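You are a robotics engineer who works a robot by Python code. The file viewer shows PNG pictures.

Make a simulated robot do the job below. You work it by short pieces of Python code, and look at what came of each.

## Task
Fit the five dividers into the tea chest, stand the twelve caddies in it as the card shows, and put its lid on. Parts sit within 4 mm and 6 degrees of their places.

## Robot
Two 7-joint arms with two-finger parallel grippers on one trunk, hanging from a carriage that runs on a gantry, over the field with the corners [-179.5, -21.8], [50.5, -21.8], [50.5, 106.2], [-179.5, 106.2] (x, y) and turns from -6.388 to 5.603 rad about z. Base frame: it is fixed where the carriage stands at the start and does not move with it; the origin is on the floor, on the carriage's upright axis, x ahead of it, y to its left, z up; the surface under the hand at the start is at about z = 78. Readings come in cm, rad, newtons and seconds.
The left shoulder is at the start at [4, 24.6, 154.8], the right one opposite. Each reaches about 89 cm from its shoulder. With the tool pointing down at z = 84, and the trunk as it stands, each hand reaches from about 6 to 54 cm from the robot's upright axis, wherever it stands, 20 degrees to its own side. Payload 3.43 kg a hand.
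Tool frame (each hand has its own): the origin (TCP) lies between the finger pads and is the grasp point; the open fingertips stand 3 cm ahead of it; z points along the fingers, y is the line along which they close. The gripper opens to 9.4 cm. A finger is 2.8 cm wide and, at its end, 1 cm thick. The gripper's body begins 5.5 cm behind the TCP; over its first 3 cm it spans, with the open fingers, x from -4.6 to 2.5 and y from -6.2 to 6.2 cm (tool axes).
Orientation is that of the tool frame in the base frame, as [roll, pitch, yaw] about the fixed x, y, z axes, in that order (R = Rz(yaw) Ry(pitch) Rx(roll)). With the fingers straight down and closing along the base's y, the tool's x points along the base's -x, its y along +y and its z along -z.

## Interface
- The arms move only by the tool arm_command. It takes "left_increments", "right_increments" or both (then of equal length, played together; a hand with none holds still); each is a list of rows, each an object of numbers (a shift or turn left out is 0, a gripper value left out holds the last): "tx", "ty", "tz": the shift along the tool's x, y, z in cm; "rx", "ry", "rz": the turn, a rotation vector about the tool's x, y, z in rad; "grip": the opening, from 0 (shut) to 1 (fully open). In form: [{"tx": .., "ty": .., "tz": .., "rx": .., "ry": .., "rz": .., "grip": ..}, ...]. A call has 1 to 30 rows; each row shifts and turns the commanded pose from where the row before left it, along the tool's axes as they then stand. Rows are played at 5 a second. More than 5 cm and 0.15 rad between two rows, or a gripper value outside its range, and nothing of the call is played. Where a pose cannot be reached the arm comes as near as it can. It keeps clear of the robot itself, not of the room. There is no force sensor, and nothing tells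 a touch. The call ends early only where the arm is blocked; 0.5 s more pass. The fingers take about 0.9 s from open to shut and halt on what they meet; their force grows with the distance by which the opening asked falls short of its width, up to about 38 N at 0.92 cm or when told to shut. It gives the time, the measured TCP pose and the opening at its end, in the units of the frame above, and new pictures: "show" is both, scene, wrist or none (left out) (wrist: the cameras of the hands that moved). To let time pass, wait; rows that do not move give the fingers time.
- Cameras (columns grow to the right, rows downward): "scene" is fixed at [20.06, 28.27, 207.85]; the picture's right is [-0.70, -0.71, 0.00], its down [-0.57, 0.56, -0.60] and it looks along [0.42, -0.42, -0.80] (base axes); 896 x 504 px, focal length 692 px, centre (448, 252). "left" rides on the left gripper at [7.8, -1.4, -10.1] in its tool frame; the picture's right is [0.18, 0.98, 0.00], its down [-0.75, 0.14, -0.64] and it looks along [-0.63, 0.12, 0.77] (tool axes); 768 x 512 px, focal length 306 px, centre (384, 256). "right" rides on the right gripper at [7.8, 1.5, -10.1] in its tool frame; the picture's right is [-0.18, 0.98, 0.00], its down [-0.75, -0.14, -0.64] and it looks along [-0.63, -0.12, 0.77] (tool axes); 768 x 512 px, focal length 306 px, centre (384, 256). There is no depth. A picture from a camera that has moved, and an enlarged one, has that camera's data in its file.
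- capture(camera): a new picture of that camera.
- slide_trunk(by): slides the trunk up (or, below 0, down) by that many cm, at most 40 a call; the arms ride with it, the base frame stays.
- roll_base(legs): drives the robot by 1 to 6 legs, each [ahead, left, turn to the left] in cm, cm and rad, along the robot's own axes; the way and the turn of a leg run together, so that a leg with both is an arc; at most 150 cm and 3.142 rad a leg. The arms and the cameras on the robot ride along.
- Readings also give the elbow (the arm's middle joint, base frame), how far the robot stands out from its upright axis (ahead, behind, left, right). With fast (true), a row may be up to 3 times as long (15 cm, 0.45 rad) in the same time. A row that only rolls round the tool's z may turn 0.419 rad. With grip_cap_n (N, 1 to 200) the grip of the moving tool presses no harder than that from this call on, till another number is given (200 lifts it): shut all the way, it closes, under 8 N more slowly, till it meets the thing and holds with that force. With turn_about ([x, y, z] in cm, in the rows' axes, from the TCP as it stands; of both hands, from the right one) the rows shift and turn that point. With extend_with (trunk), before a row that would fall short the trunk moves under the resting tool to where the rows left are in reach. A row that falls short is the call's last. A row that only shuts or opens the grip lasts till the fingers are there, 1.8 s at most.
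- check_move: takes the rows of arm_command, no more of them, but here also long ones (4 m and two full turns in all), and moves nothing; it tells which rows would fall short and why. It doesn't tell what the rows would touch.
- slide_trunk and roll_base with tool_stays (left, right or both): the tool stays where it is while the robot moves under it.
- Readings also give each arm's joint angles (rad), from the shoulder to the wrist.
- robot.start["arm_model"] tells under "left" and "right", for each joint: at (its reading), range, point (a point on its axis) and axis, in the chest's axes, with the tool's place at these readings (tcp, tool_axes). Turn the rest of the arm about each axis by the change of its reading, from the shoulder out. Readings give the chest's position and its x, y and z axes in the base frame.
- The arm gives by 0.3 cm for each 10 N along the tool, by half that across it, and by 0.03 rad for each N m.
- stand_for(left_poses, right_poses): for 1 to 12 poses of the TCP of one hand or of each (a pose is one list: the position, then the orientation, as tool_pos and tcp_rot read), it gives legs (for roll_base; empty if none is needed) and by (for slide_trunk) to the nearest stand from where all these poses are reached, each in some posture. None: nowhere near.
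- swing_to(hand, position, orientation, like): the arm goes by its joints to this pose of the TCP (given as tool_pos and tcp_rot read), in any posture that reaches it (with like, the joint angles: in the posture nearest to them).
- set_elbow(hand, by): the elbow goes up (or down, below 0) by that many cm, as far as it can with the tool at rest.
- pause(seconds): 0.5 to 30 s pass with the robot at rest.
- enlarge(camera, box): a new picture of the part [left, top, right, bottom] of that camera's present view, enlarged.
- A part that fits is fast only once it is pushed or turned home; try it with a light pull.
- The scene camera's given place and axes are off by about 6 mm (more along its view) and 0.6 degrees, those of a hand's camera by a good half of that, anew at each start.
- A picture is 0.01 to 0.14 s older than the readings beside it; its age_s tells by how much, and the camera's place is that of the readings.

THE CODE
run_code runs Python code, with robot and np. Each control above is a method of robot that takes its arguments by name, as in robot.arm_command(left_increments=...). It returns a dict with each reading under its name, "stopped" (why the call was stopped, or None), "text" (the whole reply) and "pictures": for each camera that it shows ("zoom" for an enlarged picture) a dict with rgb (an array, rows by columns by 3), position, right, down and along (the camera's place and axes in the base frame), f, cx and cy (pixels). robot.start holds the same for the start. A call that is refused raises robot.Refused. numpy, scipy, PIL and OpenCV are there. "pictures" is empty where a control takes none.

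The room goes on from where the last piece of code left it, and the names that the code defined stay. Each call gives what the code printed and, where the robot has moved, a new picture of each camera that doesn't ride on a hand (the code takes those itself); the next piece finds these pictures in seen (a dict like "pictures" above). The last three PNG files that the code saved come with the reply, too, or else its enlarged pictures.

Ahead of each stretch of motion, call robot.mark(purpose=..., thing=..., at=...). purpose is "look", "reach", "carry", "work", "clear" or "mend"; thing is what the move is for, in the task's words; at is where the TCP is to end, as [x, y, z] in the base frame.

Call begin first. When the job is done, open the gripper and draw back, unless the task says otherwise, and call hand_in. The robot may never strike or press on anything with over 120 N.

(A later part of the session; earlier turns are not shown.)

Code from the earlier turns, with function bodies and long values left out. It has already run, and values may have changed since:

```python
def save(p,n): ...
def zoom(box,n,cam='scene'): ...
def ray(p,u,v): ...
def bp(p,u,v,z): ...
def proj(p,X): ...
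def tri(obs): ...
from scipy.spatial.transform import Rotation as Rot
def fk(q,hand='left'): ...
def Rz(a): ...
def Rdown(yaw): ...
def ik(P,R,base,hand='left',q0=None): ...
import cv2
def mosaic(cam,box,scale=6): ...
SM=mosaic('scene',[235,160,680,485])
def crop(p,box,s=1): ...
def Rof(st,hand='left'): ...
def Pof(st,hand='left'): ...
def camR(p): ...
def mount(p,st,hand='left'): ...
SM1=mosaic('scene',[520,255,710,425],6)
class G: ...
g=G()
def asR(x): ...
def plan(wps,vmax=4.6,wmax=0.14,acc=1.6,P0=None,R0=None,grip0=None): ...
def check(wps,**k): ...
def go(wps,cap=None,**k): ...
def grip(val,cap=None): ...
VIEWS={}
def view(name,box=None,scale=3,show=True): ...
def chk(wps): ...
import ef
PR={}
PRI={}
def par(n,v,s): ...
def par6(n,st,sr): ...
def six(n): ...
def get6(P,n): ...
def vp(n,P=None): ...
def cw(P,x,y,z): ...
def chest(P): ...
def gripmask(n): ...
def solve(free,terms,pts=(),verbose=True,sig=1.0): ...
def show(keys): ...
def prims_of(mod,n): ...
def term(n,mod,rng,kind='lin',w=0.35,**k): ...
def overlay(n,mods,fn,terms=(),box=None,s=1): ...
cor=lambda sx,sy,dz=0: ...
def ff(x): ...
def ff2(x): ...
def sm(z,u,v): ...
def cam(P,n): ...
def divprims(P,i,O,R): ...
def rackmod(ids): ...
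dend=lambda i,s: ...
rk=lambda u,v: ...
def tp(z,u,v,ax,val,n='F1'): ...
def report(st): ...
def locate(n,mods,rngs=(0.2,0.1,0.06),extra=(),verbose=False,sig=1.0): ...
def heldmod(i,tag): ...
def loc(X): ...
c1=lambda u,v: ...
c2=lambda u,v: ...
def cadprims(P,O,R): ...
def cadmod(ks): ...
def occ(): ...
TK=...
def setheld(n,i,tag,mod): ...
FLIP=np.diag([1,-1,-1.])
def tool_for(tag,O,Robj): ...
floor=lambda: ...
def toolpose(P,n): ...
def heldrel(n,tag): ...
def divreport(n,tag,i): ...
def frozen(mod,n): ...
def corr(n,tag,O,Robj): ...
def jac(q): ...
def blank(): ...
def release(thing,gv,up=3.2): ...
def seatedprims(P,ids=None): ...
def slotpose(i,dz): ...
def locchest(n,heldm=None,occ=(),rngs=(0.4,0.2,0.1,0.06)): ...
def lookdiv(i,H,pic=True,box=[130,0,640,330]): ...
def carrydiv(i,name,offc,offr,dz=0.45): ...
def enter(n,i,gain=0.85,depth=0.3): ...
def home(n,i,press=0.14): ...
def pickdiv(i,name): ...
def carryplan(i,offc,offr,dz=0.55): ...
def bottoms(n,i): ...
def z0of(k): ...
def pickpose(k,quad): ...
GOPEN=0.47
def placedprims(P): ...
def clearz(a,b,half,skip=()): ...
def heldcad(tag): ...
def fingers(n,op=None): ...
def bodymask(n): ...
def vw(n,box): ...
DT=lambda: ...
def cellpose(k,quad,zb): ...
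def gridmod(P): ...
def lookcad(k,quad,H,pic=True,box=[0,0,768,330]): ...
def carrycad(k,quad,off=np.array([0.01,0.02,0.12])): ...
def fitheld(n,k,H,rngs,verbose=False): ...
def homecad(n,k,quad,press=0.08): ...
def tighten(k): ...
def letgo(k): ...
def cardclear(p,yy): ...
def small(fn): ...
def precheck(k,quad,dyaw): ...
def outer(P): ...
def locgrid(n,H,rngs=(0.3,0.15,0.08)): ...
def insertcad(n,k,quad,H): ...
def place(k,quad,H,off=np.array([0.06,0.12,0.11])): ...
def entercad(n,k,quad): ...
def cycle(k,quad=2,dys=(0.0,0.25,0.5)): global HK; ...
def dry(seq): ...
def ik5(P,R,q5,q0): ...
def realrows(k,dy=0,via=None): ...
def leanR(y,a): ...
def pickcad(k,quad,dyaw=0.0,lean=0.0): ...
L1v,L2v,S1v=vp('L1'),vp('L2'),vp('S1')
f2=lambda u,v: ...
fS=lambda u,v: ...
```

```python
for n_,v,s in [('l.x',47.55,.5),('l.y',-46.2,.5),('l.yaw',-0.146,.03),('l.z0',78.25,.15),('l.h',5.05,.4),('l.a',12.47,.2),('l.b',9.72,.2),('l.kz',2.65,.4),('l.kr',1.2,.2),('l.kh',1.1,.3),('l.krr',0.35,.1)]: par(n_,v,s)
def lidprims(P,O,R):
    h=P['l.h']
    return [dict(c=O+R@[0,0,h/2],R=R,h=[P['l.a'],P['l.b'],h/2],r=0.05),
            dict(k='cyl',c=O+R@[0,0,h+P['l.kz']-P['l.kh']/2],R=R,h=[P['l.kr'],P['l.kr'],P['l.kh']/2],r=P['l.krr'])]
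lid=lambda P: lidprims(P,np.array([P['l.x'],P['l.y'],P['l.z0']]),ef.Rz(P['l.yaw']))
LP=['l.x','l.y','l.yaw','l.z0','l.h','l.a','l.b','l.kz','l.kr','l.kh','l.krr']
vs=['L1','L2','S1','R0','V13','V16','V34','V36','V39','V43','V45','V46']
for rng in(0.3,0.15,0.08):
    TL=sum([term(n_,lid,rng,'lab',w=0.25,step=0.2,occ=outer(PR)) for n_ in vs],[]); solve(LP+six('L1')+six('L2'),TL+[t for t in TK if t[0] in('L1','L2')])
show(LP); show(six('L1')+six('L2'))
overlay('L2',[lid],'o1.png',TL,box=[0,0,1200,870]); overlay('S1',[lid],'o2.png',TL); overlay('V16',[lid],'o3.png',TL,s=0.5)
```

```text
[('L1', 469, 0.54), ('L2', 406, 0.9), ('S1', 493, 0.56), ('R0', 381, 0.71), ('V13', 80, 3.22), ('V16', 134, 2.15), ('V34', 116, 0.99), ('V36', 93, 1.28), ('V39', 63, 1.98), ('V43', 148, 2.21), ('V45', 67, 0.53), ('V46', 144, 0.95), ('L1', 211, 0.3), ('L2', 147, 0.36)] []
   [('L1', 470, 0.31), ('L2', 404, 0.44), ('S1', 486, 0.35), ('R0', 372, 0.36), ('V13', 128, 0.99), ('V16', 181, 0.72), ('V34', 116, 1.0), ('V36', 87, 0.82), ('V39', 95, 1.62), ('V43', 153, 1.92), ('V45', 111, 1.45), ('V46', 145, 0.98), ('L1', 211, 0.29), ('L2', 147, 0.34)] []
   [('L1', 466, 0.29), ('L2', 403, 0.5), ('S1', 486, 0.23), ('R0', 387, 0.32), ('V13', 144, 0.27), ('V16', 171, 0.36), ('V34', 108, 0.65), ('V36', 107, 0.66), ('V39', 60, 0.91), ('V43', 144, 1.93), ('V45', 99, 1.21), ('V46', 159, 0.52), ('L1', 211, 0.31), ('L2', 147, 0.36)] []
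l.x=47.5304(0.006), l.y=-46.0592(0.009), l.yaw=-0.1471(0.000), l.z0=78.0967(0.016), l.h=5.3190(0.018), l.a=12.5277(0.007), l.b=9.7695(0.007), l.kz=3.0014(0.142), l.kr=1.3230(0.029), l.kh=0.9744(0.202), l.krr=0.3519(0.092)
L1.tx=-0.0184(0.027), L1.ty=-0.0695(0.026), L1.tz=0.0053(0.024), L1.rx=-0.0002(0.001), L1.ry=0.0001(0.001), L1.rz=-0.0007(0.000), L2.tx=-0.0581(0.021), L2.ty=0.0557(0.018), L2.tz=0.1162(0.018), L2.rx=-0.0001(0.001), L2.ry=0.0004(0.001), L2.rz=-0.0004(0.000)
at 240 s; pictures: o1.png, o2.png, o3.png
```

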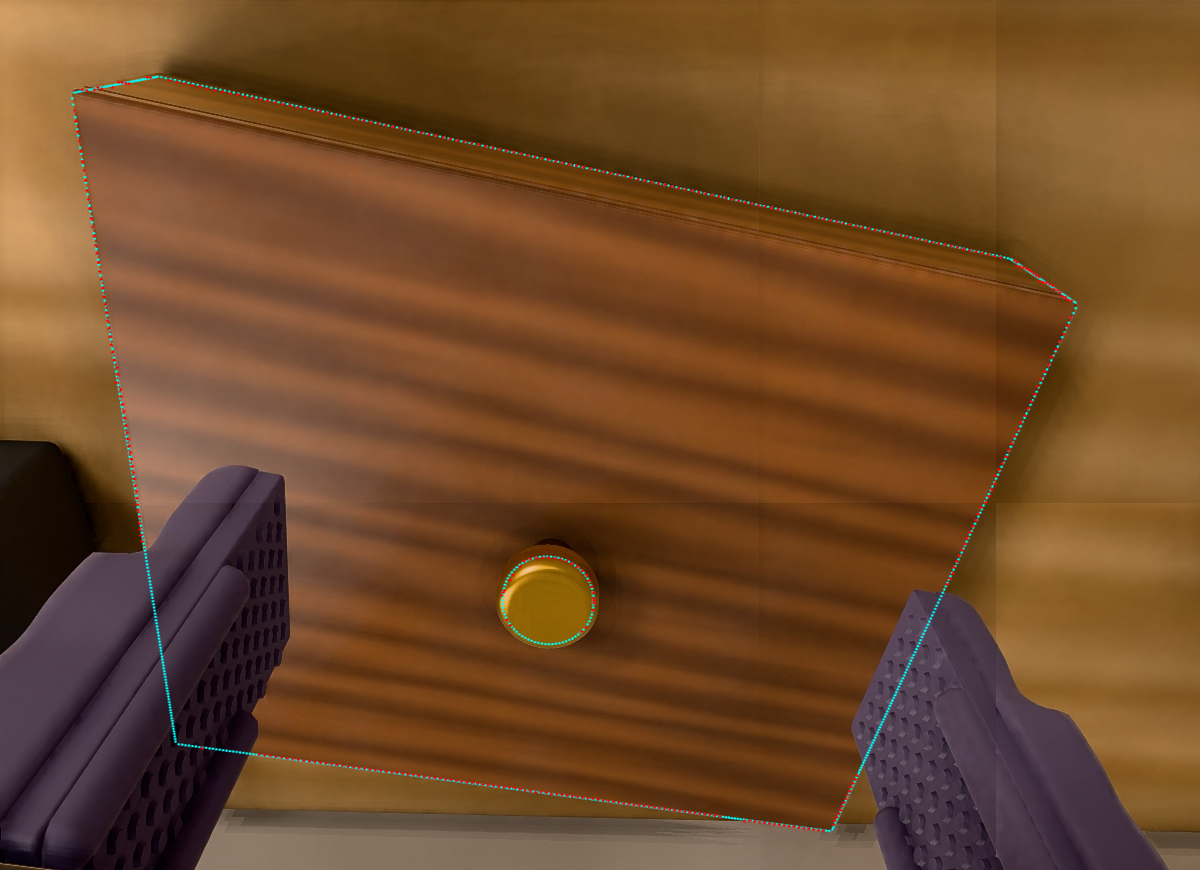

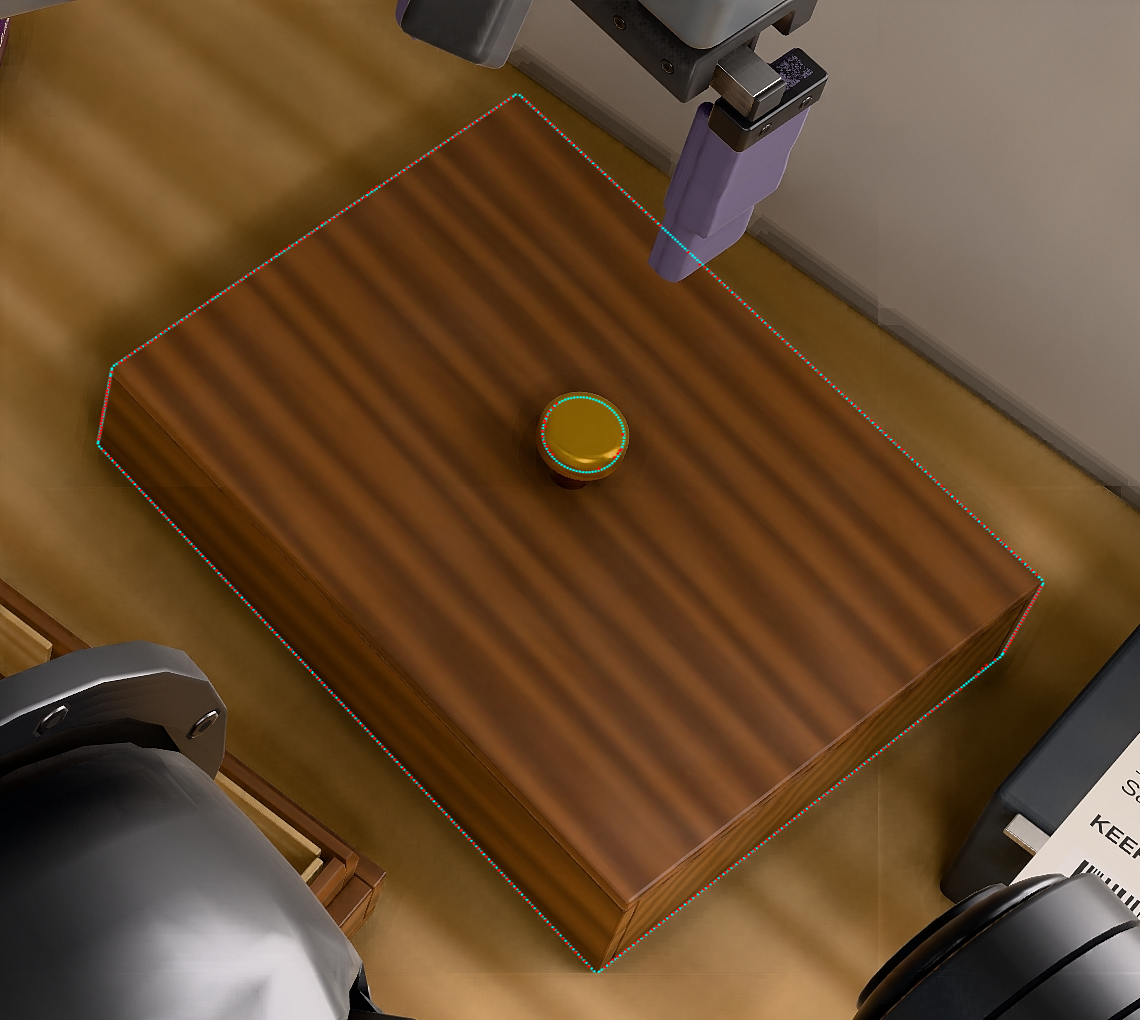

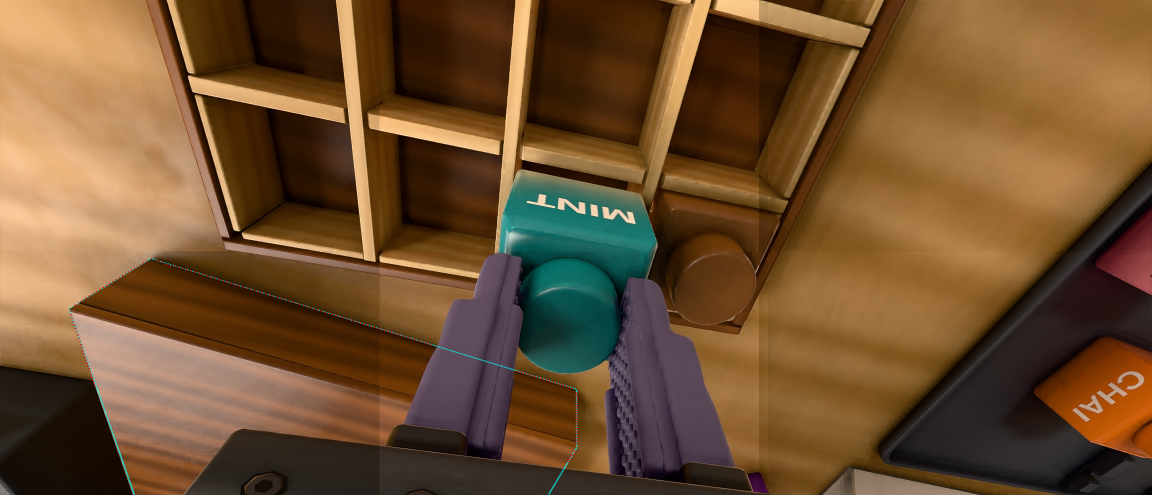

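```python
par('l.kr',1.5,.1); par('l.kh',1.2,.2); par('l.kz',3.0,.2)
for rng in(0.08,0.06):
    TL=sum([term(n_,lid,rng,'lab',w=0.25,step=0.2,occ=outer(PR)) for n_ in ('L1','L2','S1')],[]); solve(['l.kz','l.kr','l.kh','l.krr'],TL)
show(['l.kz','l.kr','l.kh','l.krr'])
LG=PR['l.h']+3.6
pk=np.array([PR['l.x'],PR['l.y'],PR['l.z0']+LG]); yk=PR['l.yaw']+np.pi; print(pk)
c=cw(PR,0,0,PR['o.zt']+LG); yc=PR['c.yaw']+np.pi
chk([([g.P[0],g.P[1],91.5],float(np.pi+0.04)),([pk[0],pk[1],91.5],yk),(pk,yk),([pk[0],pk[1],96.5],yk),([c[0],c[1],96.5],yc),(c,yc),(c+[0,0,8],yc)])
overlay('L2',[lid],'o1.png',TL,box=[460,510,640,690],s=3)
```

```text
[('L1', 506, 0.27), ('L2', 423, 0.49), ('S1', 529, 0.23)] []
   [('L1', 508, 0.26), ('L2', 434, 0.5), ('S1', 531, 0.24)] []
l.kz=2.9761(0.069), l.kr=1.4936(0.018), l.kh=1.2602(0.130), l.krr=0.3293(0.082)
[ 47.5304 -46.0592  87.0156]
[([(46.9), (-21.1), (91.5)], 3.18), ([(47.5), (-46.1), (91.5)], 2.99), ([(47.5), (-46.1), (87.0)], 2.99), ([(47.5), (-46.1), (96.5)], 2.99), ([(55.1), (-20.6), (96.5)], 3.19), ([(55.1), (-20.6), (90.5)], 3.19), ([(55.1), (-20.6), (98.5)], 3.19)] -> every row is in reach
at 240 s; pictures: scene, o1.png
```

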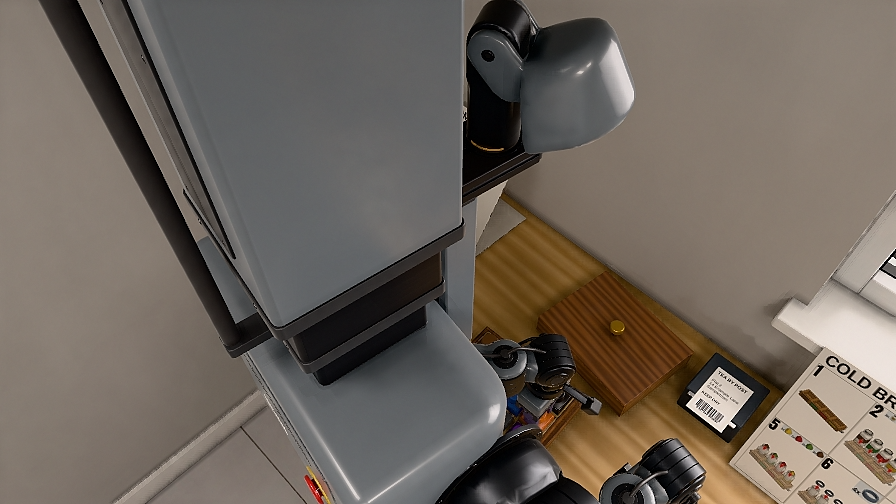

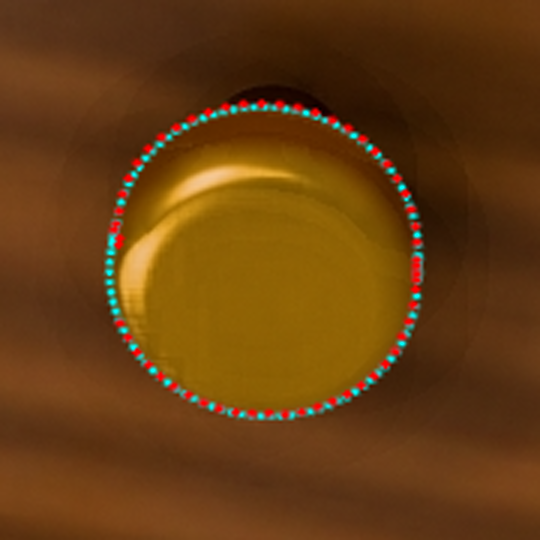

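```python
release('chai caddy',GOPEN,up=4.6); g.placed.append('chai')
V=vw('FULL',[100,0,660,340]); save(crop(V,[0,0,1680,1020],0.8),'full.png')
robot.mark(purpose='reach',thing='lid',at=[float(v) for v in pk]); pc=pk-[0.03,0.08,0.1]
go([dict(p=[pc[0],pc[1],g.P[2]],r=yk,b=2.2),dict(p=pc,v=1.3)],acc=1.4)
grip(0.0,cap=200)
n='PL'; vw(n,[0,0,768,330]); tp_,R=toolpose(PR,n); tp_=0.5*(tp_+pk)
t=R.T@(np.array([PR['l.x'],PR['l.y'],PR['l.z0']])-tp_); dr=Rot.from_matrix(R.T@ef.Rz(yk)@FLIP).as_rotvec(); print('expected',t,dr)
for a,v,s in [('tx',t[0],.15),('ty',0,.05),('tz',t[2],.12),('rx',dr[0],.004),('ry',dr[1],.004),('rz',dr[2],.02)]: par('hl.'+a,v,s)
def HL(P,n):
    p,R=toolpose(P,n); t,dR=get6(P,'hl'); return lidprims(P,p+R@t,R@dR@FLIP)
HL.perview=True
def fitlid(n,rngs):
    for rng in rngs:
        TH=[(n,HL,ef.match(VIEWS[n],cam(PR,n),prims_of(HL,n),rng,'lab',thr=0.02,step=0.15,occ=fingers(n),mask=bodymask(n)),0.3)]; solve(six('hl'),TH,verbose=rng==rngs[-1])
    show(six('hl')); return TH
TH=fitlid(n,(0.25,0.12,0.06)); overlay(n,[HL],'o.png',TH,s=0.6)
VIEWS['S2']=mosaic('scene',[468,320,600,450],6); save(VIEWS['S2'],'s2.png')
```

```text
t 241.5 pos [ 46.91 -20.99  91.79] rot [-3.137, 0.001, -3.102] open 4.39 | meas-cmd [ 0.04  0.06 -0.02] [-0.0037  0.0002 -0.0045] | q [-0.01, 0.09, -0.79, 1.78, 0.34, -1.72, 2.22] 
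12 rows t 244.4 pos [ 47.36 -46.14  86.92] rot [3.141, 0.004, 2.991] open 4.39 | meas-cmd [-0.14 -0.    0.  ] [-0.     -0.004  -0.0035] | q [0.59, -0.2, -0.27, 0.74, 0.07, -1.35, 1.84] 
t 245.4 pos [ 47.36 -46.11  86.92] rot [3.139, 0.004, 2.991] open 2.9 | meas-cmd [-0.14  0.03  0.  ] [ 0.002  -0.0043 -0.0035] | q [0.59, -0.2, -0.27, 0.73, 0.07, -1.35, 1.84] 
expected [-0.0449  0.0149  8.8715] [ 0.0026  0.004  -0.0035]
   [('PL', 234, 0.25)] []
hl.tx=-0.0164(0.016), hl.ty=-0.0292(0.006), hl.tz=8.8264(0.007), hl.rx=0.0034(0.002), hl.ry=0.0069(0.001), hl.rz=-0.0020(0.001)
at 245 s; pictures: scene, full.png, o.png, s2.png
```

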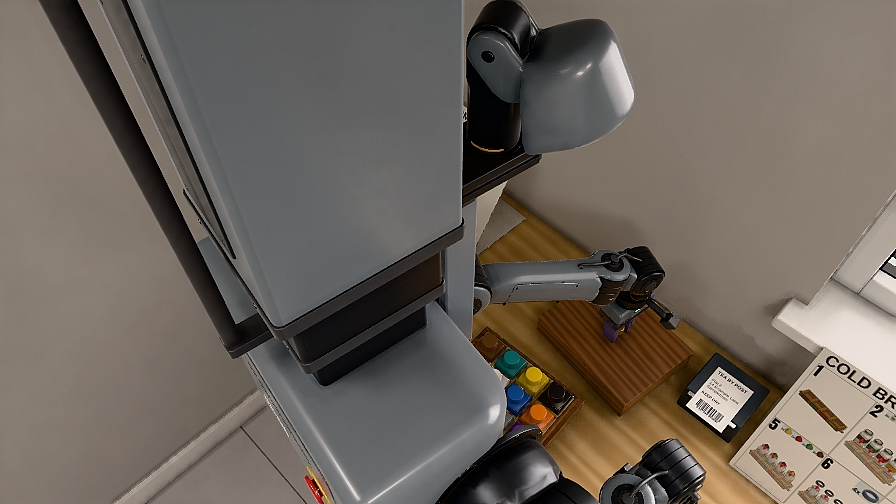

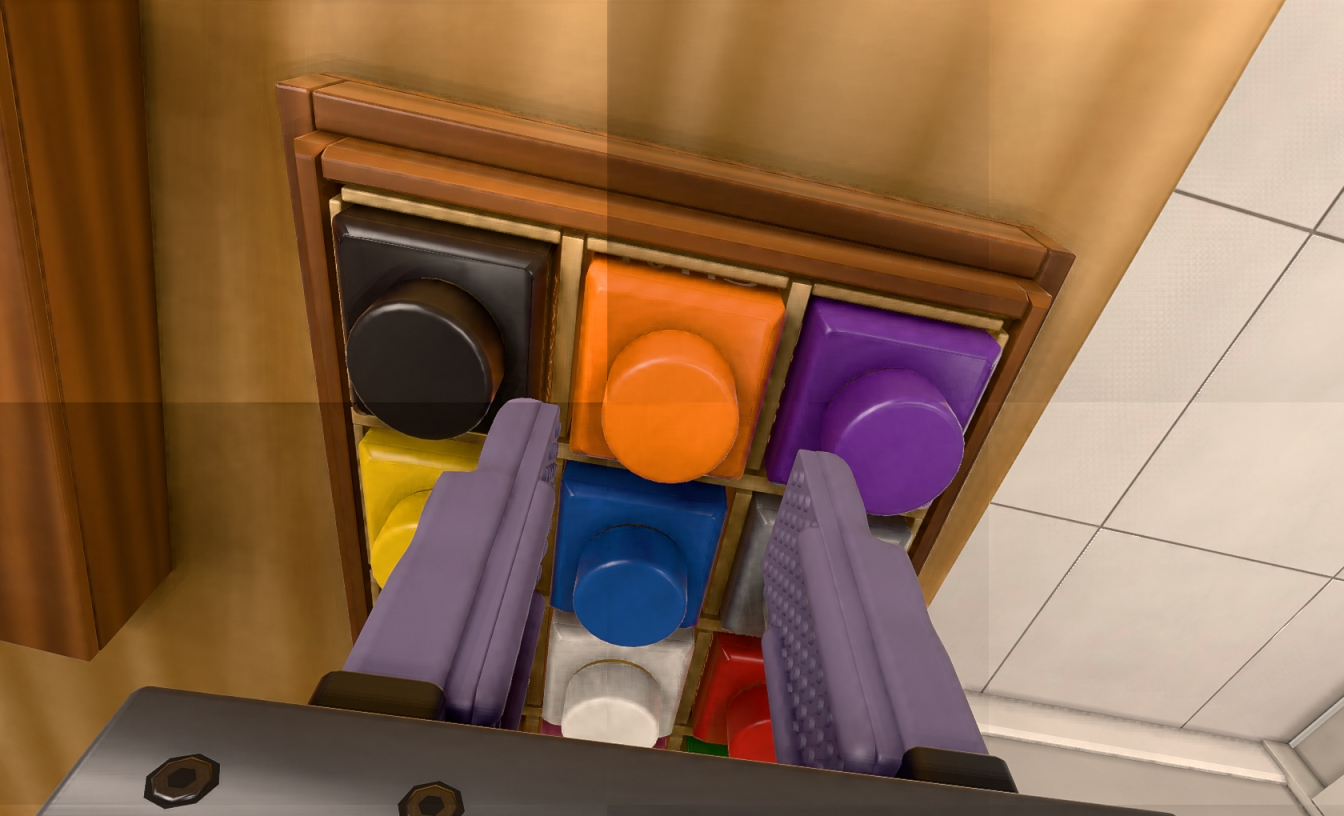

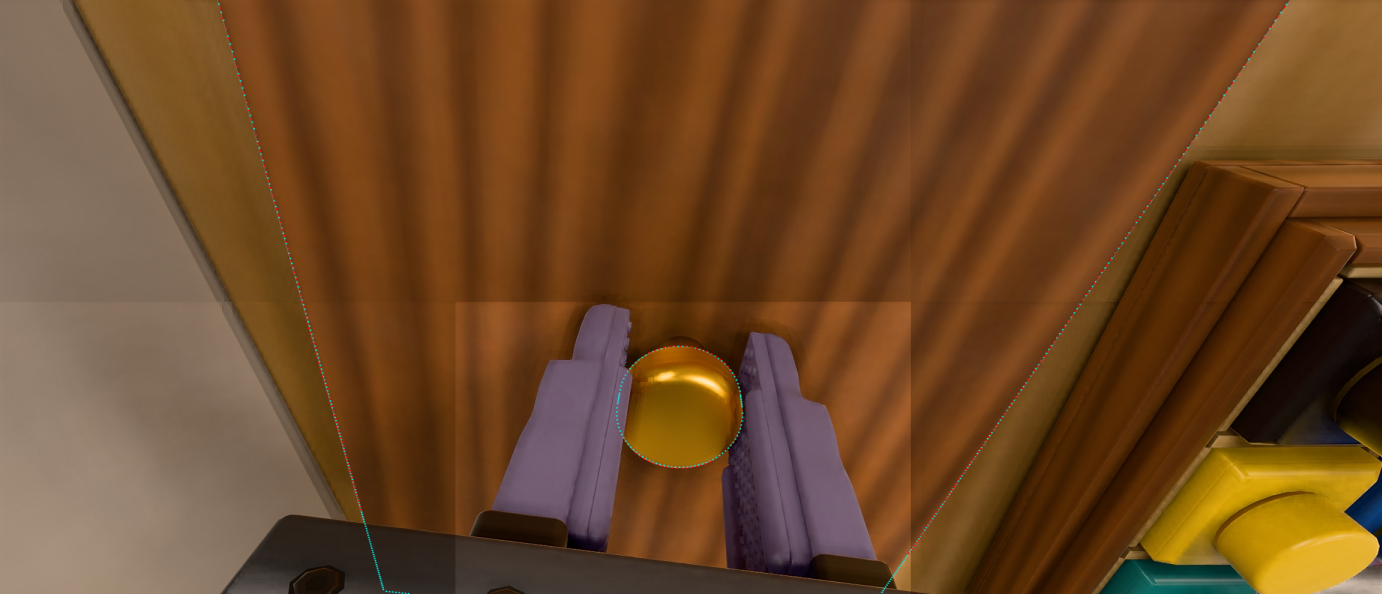

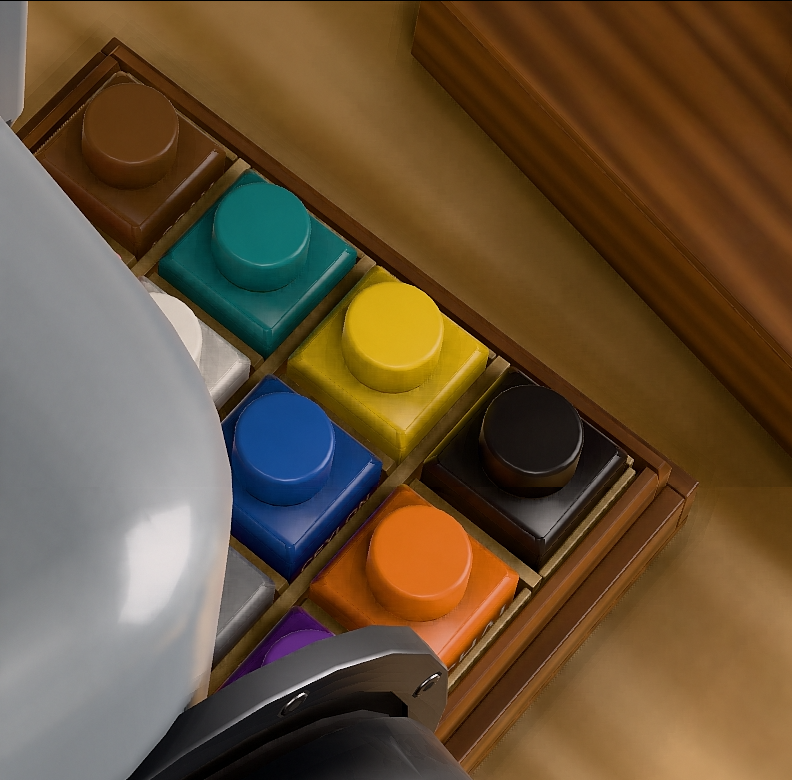

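```python
old={k:PR[k] for k in('c.x','c.y','c.yaw')}
ocp=[dict(p,grow=0.1) for p in placedprims(PR)]
for n_ in('S','S2'):
    for rng in(0.2,0.08):
        T_=term(n_,outer,rng,'lab',occ=ocp if n_=='S2' else []); 
        if n_=='S':
            uv=T_[0][2]['q']; kk=(uv[:,0]>1480)&(uv[:,1]<1700)&(uv[:,1]<uv[:,0]*0.75+200); M=T_[0][2]; M.update(S=ef.sub(M['S'],kk),q=M['q'][kk],n=M['n'][kk])
        solve(list(old),T_,verbose=False)
    print(n_,{k:round(PR[k]-old[k],4) for k in old}); PR.update(old)
VIEWS['R3']=mosaic('right',[560,0,768,400],3); par6('R3',0.4,0.008)
for rng in(0.6,0.3,0.15,0.08):
    T_=term('R3',outer,rng,'lab',occ=ocp)+term('R3',lid,rng,'lab',occ=outer(PR)); solve(six('R3'),T_)
show(six('R3')); overlay('R3',[outer,lid],'o.png',T_); overlay('S2',[outer,placedprims],'o2.png')
```

```text
S {'c.x': -0.0213, 'c.y': 0.0079, 'c.yaw': 0.0001}
S2 {'c.x': -0.0156, 'c.y': -0.0171, 'c.yaw': -0.0}
   [('R3', 68, 1.02), ('R3', 140, 0.18)] []
   [('R3', 80, 1.8), ('R3', 139, 0.19)] []
   [('R3', 92, 0.69), ('R3', 131, 0.2)] []
   [('R3', 94, 0.56), ('R3', 133, 0.18)] []
R3.tx=-0.0375(0.129), R3.ty=0.0042(0.062), R3.tz=-0.1701(0.131), R3.rx=0.0019(0.002), R3.ry=0.0002(0.003), R3.rz=-0.0033(0.002)
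at 245 s; pictures: o.png, o2.png
```

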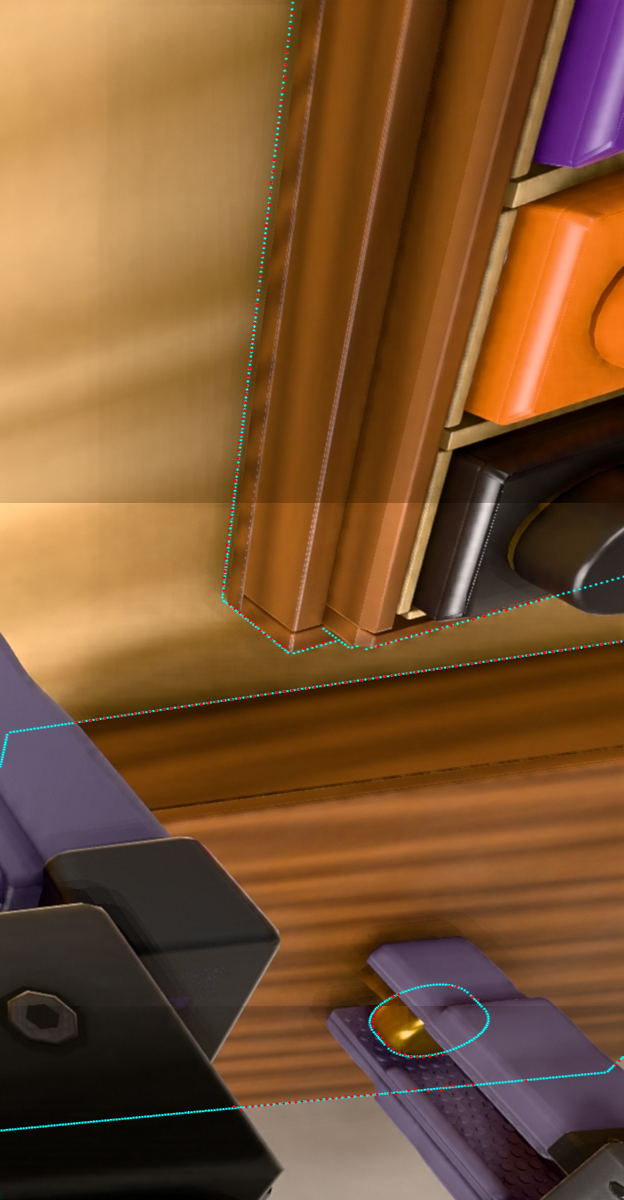

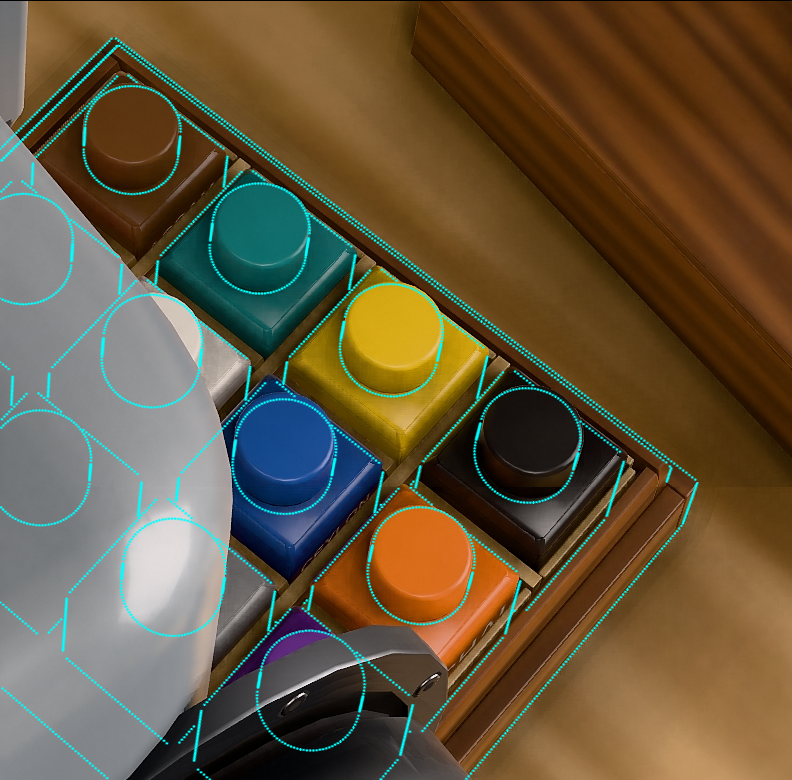

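```python
for a,s in [('tx',.06),('ty',.05),('tz',.06),('rx',.01),('ry',.02),('rz',.02)]: PRI['hl.'+a]=(PR['hl.'+a],s)
Rlid=ef.Rz(PR['c.yaw']+np.pi)
pT,RT=tool_for('hl',cw(PR,0,0,84.3),Rlid); p=pT-[0.02,0.13,0.03]
robot.mark(purpose='carry',thing='lid',at=[float(pT[0]),float(pT[1]),float(PR['o.zt']+PR['hl.tz'])])
w=[dict(p=g.P+[0,0,1.5],v=1.0),dict(p=[g.P[0],g.P[1],96.8],b=3.0),dict(p=[p[0],p[1],96.8],r=RT,b=2.0),dict(p=p+[0,0,0.7],v=1.1),dict(p=p,v=0.6)]
check(w,acc=1.0,vmax=3.6)
go(w,acc=1.0,vmax=3.6)
def lookl(pic=True):
    g.k+=1; n=f'V{g.k}'; vw(n,[0,0,768,330]); TH=fitlid(n,(0.4,0.2,0.1,0.06))
    ns='S%d'%g.k; VIEWS[ns]=mosaic('scene',[468,300,605,450],6)
    nr='Q%d'%g.k; VIEWS[nr]=mosaic('right',[560,0,768,400],3); par6(nr,0.03,0.0005)
    for a in six(''): PR[nr+a]=PR['R3'+a]; PRI[nr+a]=(PR['R3'+a],PRI[nr+a][1])
    O,R=heldrel(n,'hl'); print('by readings: lid bottom centre',np.round(loc(O),3),'rot',np.round(Rot.from_matrix(R@Rlid.T).as_rotvec(),4))
    return n,ns,nr,TH
n,ns,nr,TH=lookl()
fz=frozen(HL,n)
overlay(n,[HL],'o1.png',TH,s=0.4); overlay(ns,[fz,outer],'o2.png',s=1.3); overlay(nr,[fz,outer],'o3.png')
```

```text
18 rows
every row is in reach
18 rows t 249.4 pos [ 54.96 -20.61  93.14] rot [-3.141, 0.009, -3.1] open 2.9 | meas-cmd [-0.05  0.13  0.04] [-0.0039 -0.0023 -0.0047] | q [-0.17, 0.18, -0.6, 1.98, 0.25, -1.75, 2.14] 
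   [('V49', 234, 0.08)] []
hl.tx=-0.0207(0.016), hl.ty=-0.0275(0.006), hl.tz=8.8159(0.007), hl.rx=0.0025(0.003), hl.ry=0.0057(0.001), hl.rz=-0.0019(0.001)
by readings: lid bottom centre [-0.052 -0.035 84.325] rot [-0.0029 -0.0034 -0.0048]
at 249 s; pictures: scene, o1.png, o2.png, o3.png
```

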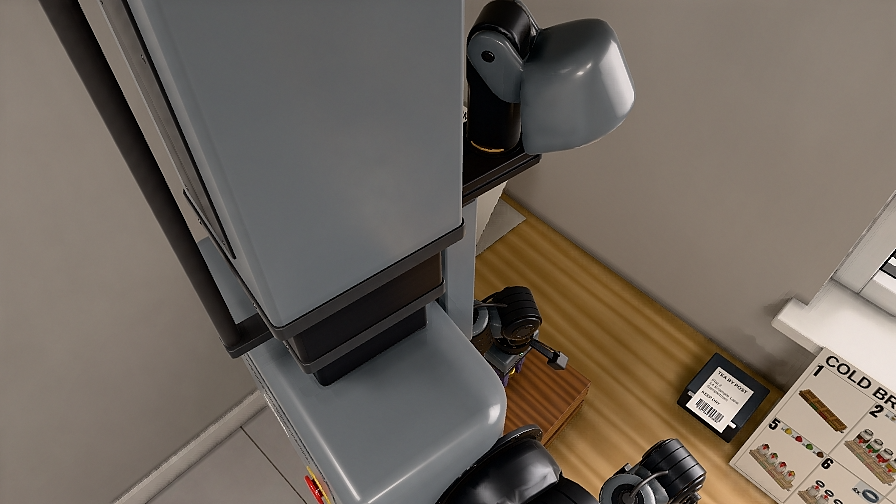

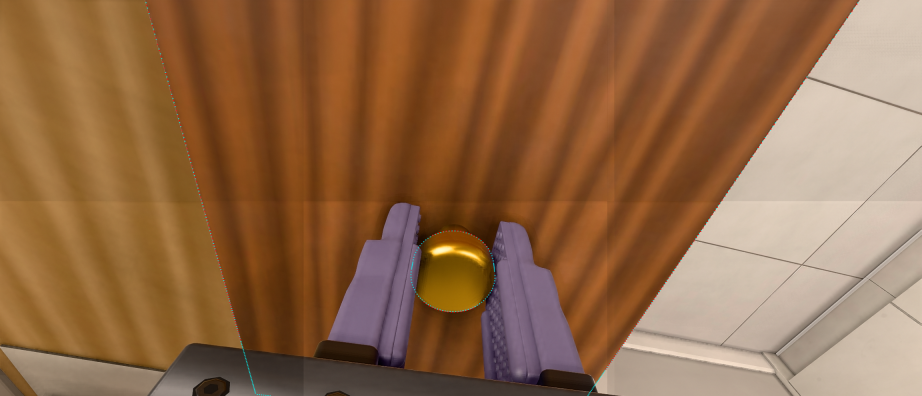

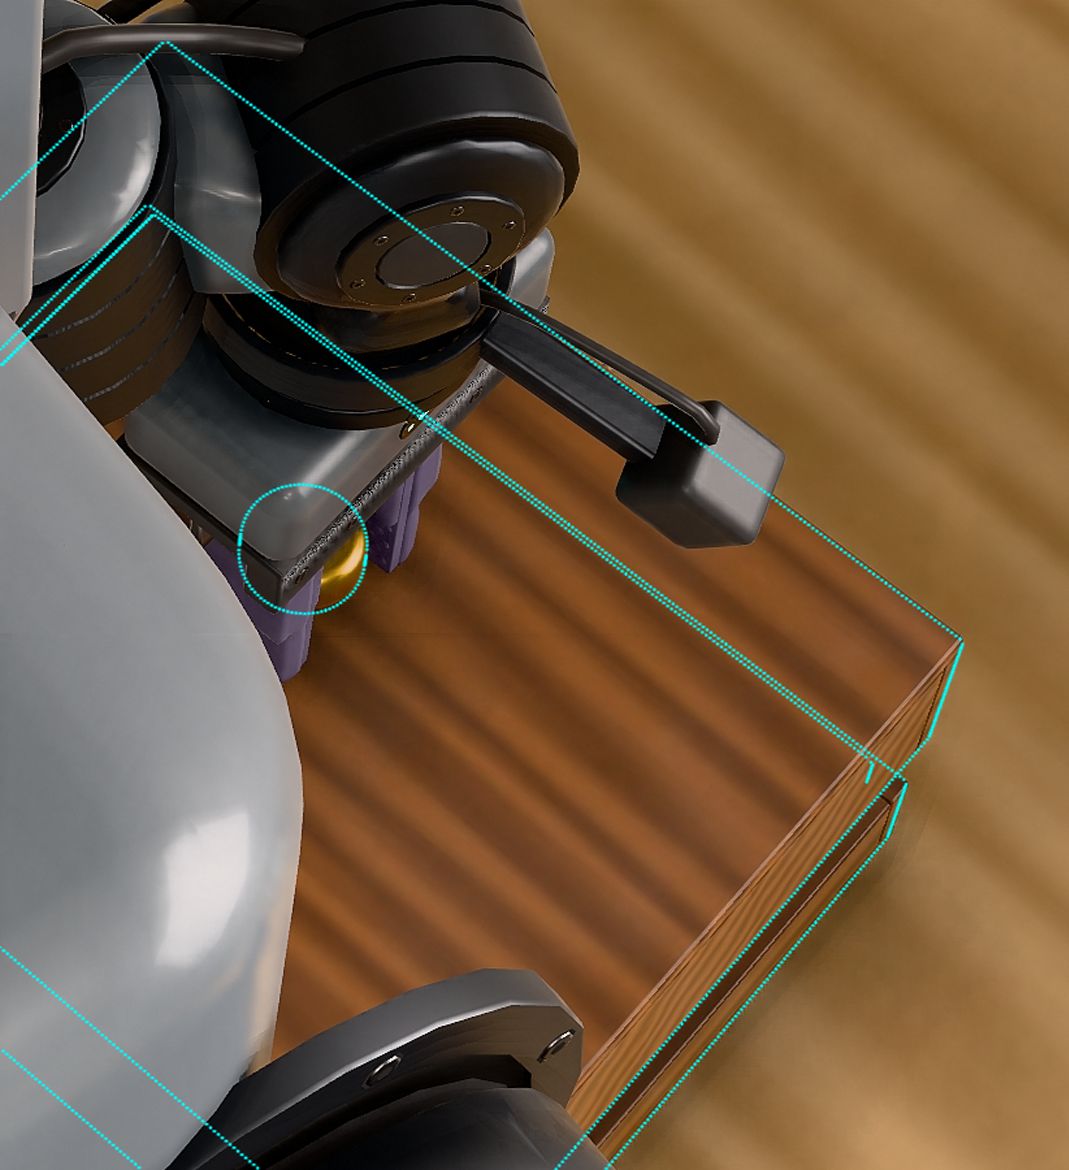

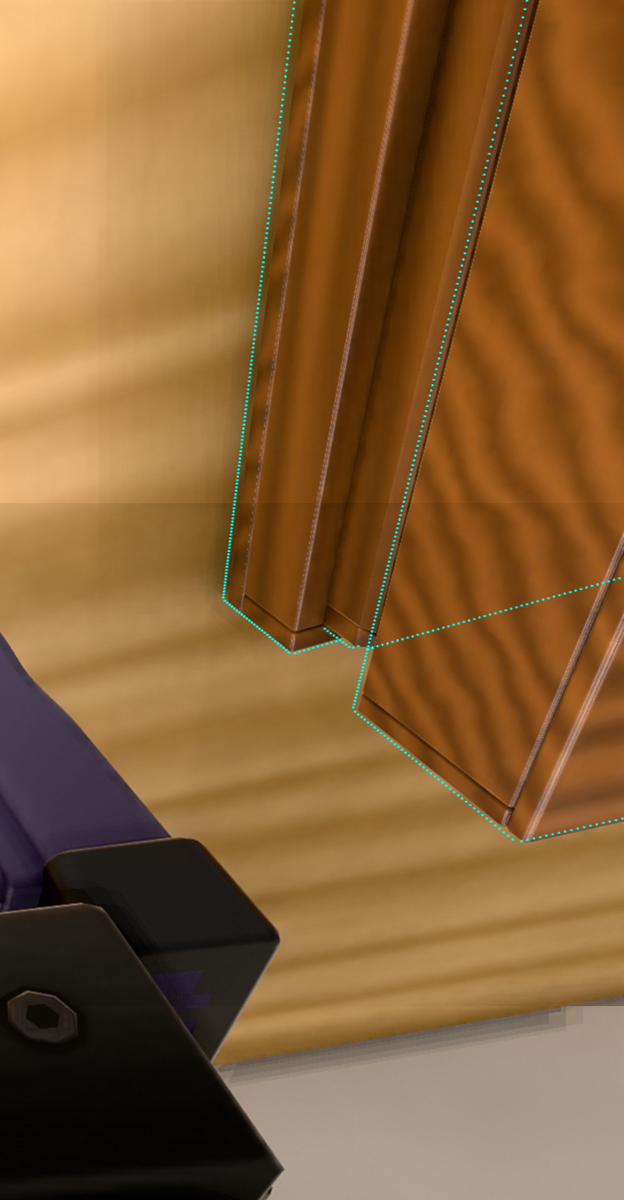

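```python
par('l.db',0.1,0.2)
def lidfrom(n):
    def mod(P):
        p,R=toolpose(P,n); t,dR=get6(P,'hl'); Rr=R@dR@FLIP; O=p+R@t; h=P['l.h']-P['l.db']
        return [dict(c=O+Rr@[0,0,P['l.db']+h/2],R=Rr,h=[P['l.a'],P['l.b'],h/2],r=0.05)]
    return mod
def darkmask(n):
    V=VIEWS[n]; hsv=cv2.cvtColor(np.asarray(V['rgb']).astype(np.uint8),cv2.COLOR_RGB2HSV)
    m=(hsv[...,1]<95).astype(np.uint8); m=cv2.morphologyEx(m,cv2.MORPH_OPEN,np.ones((7,7),np.uint8)); return cv2.dilate(m,np.ones((25,25),np.uint8))>0
def fitext(n,ns,nr,extra=()):
    mod=lidfrom(n)
    for rng in(0.3,0.15,0.08):
        T=[]
        for v in(ns,nr):
            M=ef.match(VIEWS[v],cam(PR,v),mod(PR),rng,'lab',thr=0.03,step=0.2,mask=darkmask(v))
            if M is not None and len(M['q']): T.append((v,mod,M,0.25))
        solve(six(n)+list(extra),T,verbose=rng==0.08)
    O,R=heldrel(n,'hl'); O=O+R@[0,0,PR['l.db']]; e=loc(O); dr=Rot.from_matrix(R@Rlid.T).as_rotvec()
    print('lid bottom centre',np.round(e,3),'rot',np.round(dr,4),'db',round(PR['l.db'],3),'vs reading',np.round([PR[k] for k in six(n)],3),'sd',np.round([g.sd[k] for k in six(n)[:3]],3),'true-cmd',np.round(toolpose(PR,n)[0]-VIEWS[n]['cP'],3))
    return T,mod,e,dr
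T_,mod,e,dr=fitext(n,ns,nr,['l.db'])
overlay(ns,[mod],'o2.png',T_,box=[450,300,822,900],s=2); overlay(nr,[mod],'o3.png',T_,box=[200,0,624,900])
```

```text
[('S49', 113, 0.35), ('Q49', 90, 0.39)] []
lid bottom centre [-0.061 -0.089 84.536] rot [-0.0027 -0.0033 -0.0051] db 0.161 vs reading [-0.005 -0.058  0.051  0.     0.    -0.   ] sd [0.019 0.038 0.046] true-cmd [-0.059  0.067  0.095]
at 249 s; pictures: o2.png, o3.png
```

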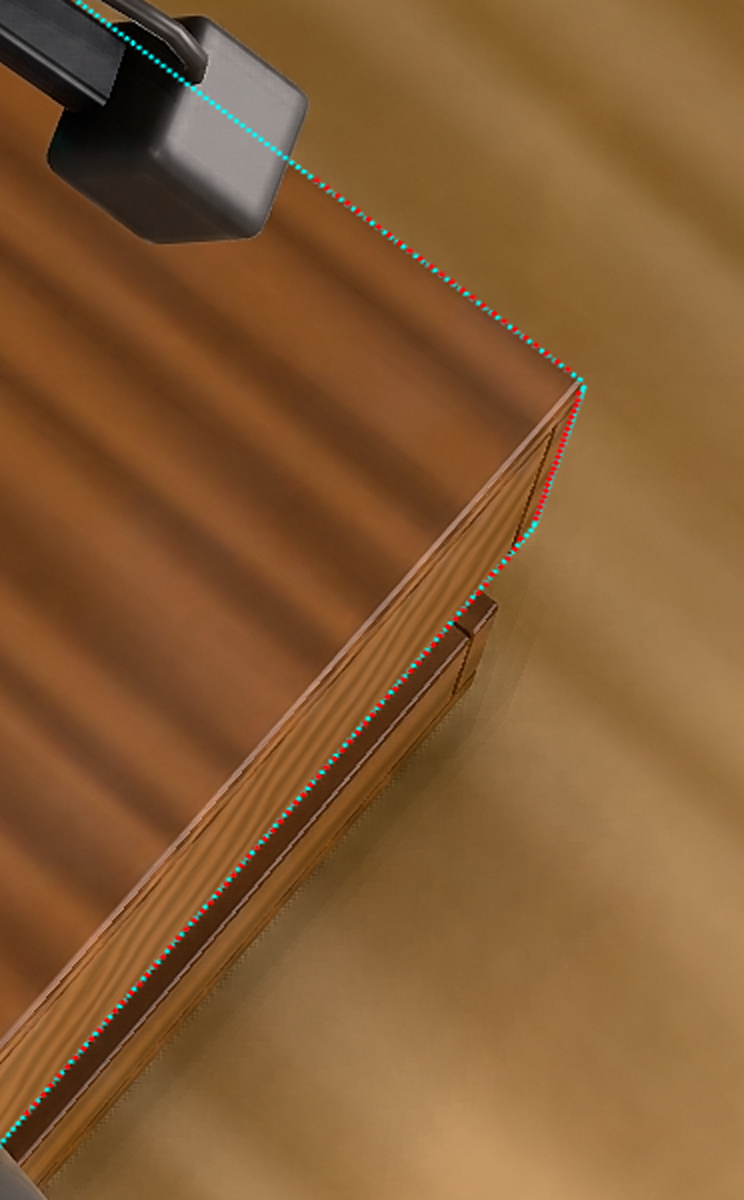

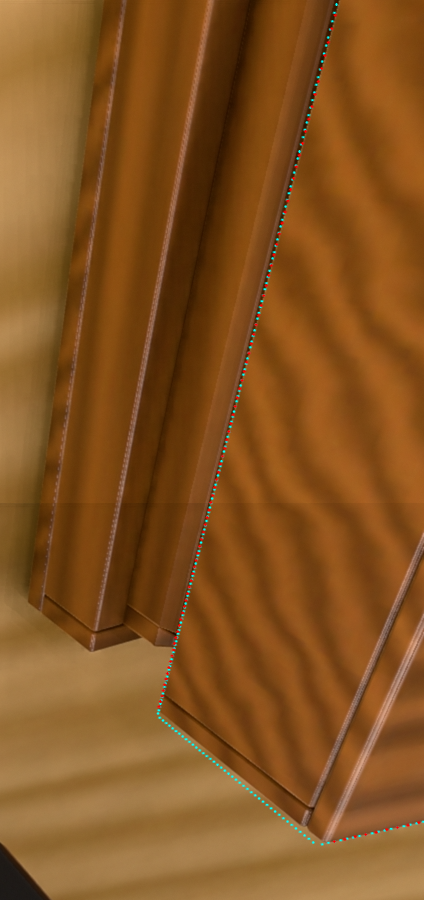

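```python
p1=g.P+[0.035,0.035,83.25-84.5]; R1_=ef.rv([0.0015,0.002,0.0035])@g.R
go([dict(p=p1,r=R1_,v=0.5),dict(p=p1-[0,0,0.75],v=0.35)],acc=0.8)
n,ns,nr,TH=lookl(); T_,mod,e,dr=fitext(n,ns,nr)
overlay(ns,[mod],'o2.png',T_,box=[450,300,822,900],s=1.5); overlay(nr,[mod],'o3.png',T_,box=[200,0,624,900])
```

```text
6 rows t 251.1 pos [ 55.08 -20.62  91.08] rot [3.141, 0.009, -3.092] open 2.9 | meas-cmd [ 0.03  0.08 -0.02] [-0.0042 -0.0043 -0.0002] | q [-0.18, 0.17, -0.59, 1.92, 0.26, -1.7, 2.13] 
   [('V50', 234, 0.07)] []
hl.tx=-0.0197(0.016), hl.ty=-0.0297(0.006), hl.tz=8.8124(0.007), hl.rx=0.0027(0.003), hl.ry=0.0057(0.001), hl.rz=-0.0019(0.001)
by readings: lid bottom centre [ 0.067 -0.042 82.268] rot [-0.0019 -0.0034  0.0032]
   [('S50', 108, 0.38), ('Q50', 98, 0.4)] []
lid bottom centre [ 0.018 -0.047 82.514] rot [-0.0017 -0.0032  0.0029] db 0.161 vs reading [-0.047 -0.01   0.085  0.     0.    -0.   ] sd [0.019 0.032 0.028] true-cmd [-0.016  0.07   0.069]
at 251 s; pictures: scene, o2.png, o3.png
```

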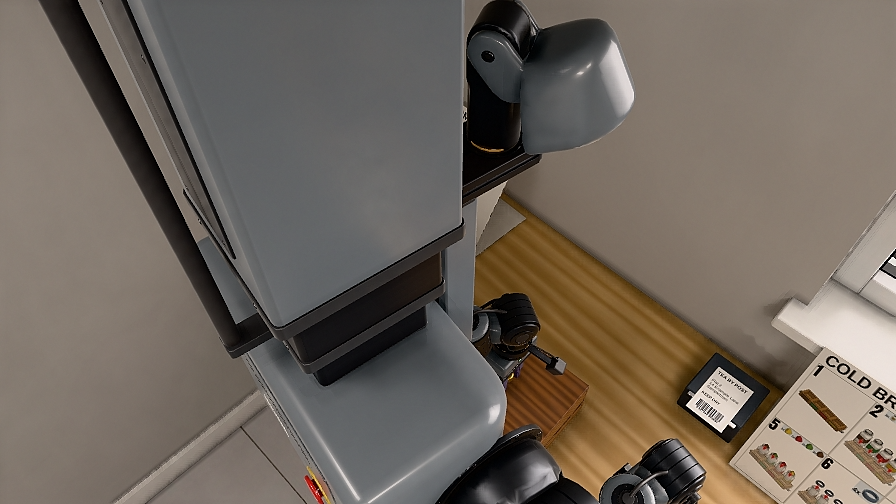

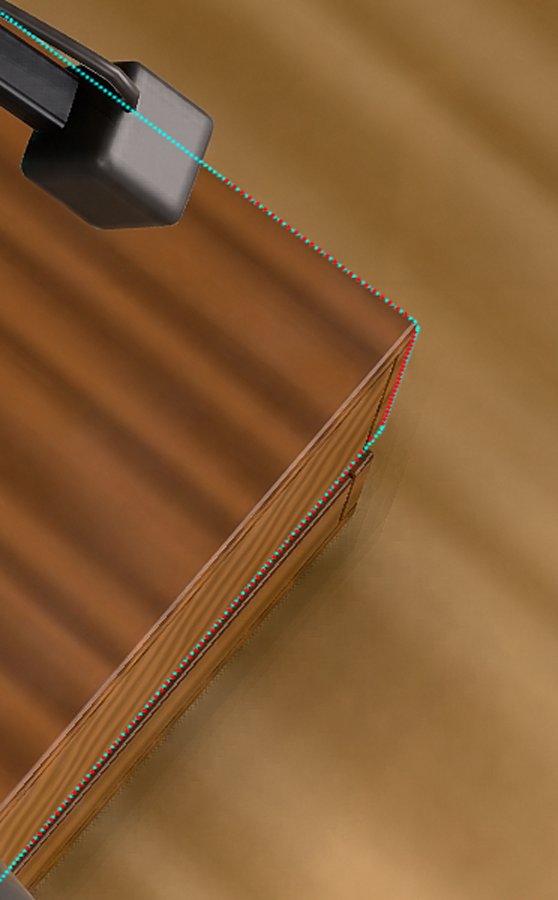

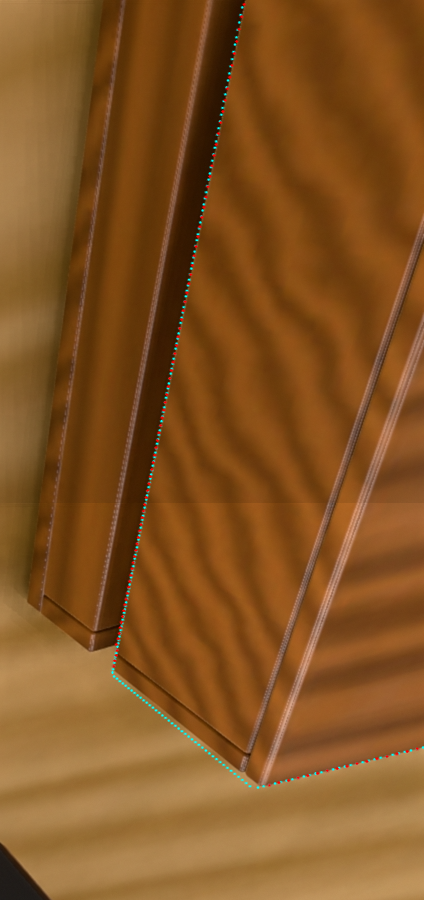

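```python
robot.mark(purpose='work',thing='lid',at=[float(g.P[0]),float(g.P[1]),90.2])
go([dict(p=g.P-[0,0,(82.514-PR['o.zt'])+0.45],v=0.5)],acc=0.6)
n,ns,nr,TH=lookl(); T_,mod,e,dr=fitext(n,ns,nr); print('ledge',PR['o.zt'])
save(crop(VIEWS[ns],[450,380,822,900],2),'o2.png'); save(crop(VIEWS[nr],[150,0,624,900],1),'o3.png')
```

```text
4 rows t 252.0 pos [ 55.   -20.6   90.28] rot [3.141, 0.007, -3.092] open 2.9 | meas-cmd [-0.05  0.1   0.56] [-0.0043 -0.0023 -0.0002] | q [-0.18, 0.16, -0.58, 1.9, 0.26, -1.67, 2.12] 
   [('V51', 233, 0.07)] []
hl.tx=-0.0039(0.016), hl.ty=-0.0183(0.006), hl.tz=8.8085(0.007), hl.rx=0.0013(0.003), hl.ry=0.0080(0.001), hl.rz=-0.0020(0.001)
by readings: lid bottom centre [-0.046 -0.006 81.472] rot [-0.0007  0.001   0.0033]
   [('S51', 105, 0.38), ('Q51', 100, 0.67)] []
lid bottom centre [-0.005  0.015 81.704] rot [-0.0003  0.0011  0.0028] db 0.161 vs reading [ 0.04   0.02   0.071  0.     0.    -0.   ] sd [0.02  0.034 0.031] true-cmd [-0.009  0.12   0.633]
ledge 81.58624702168893
at 252 s; pictures: scene, o2.png, o3.png
```

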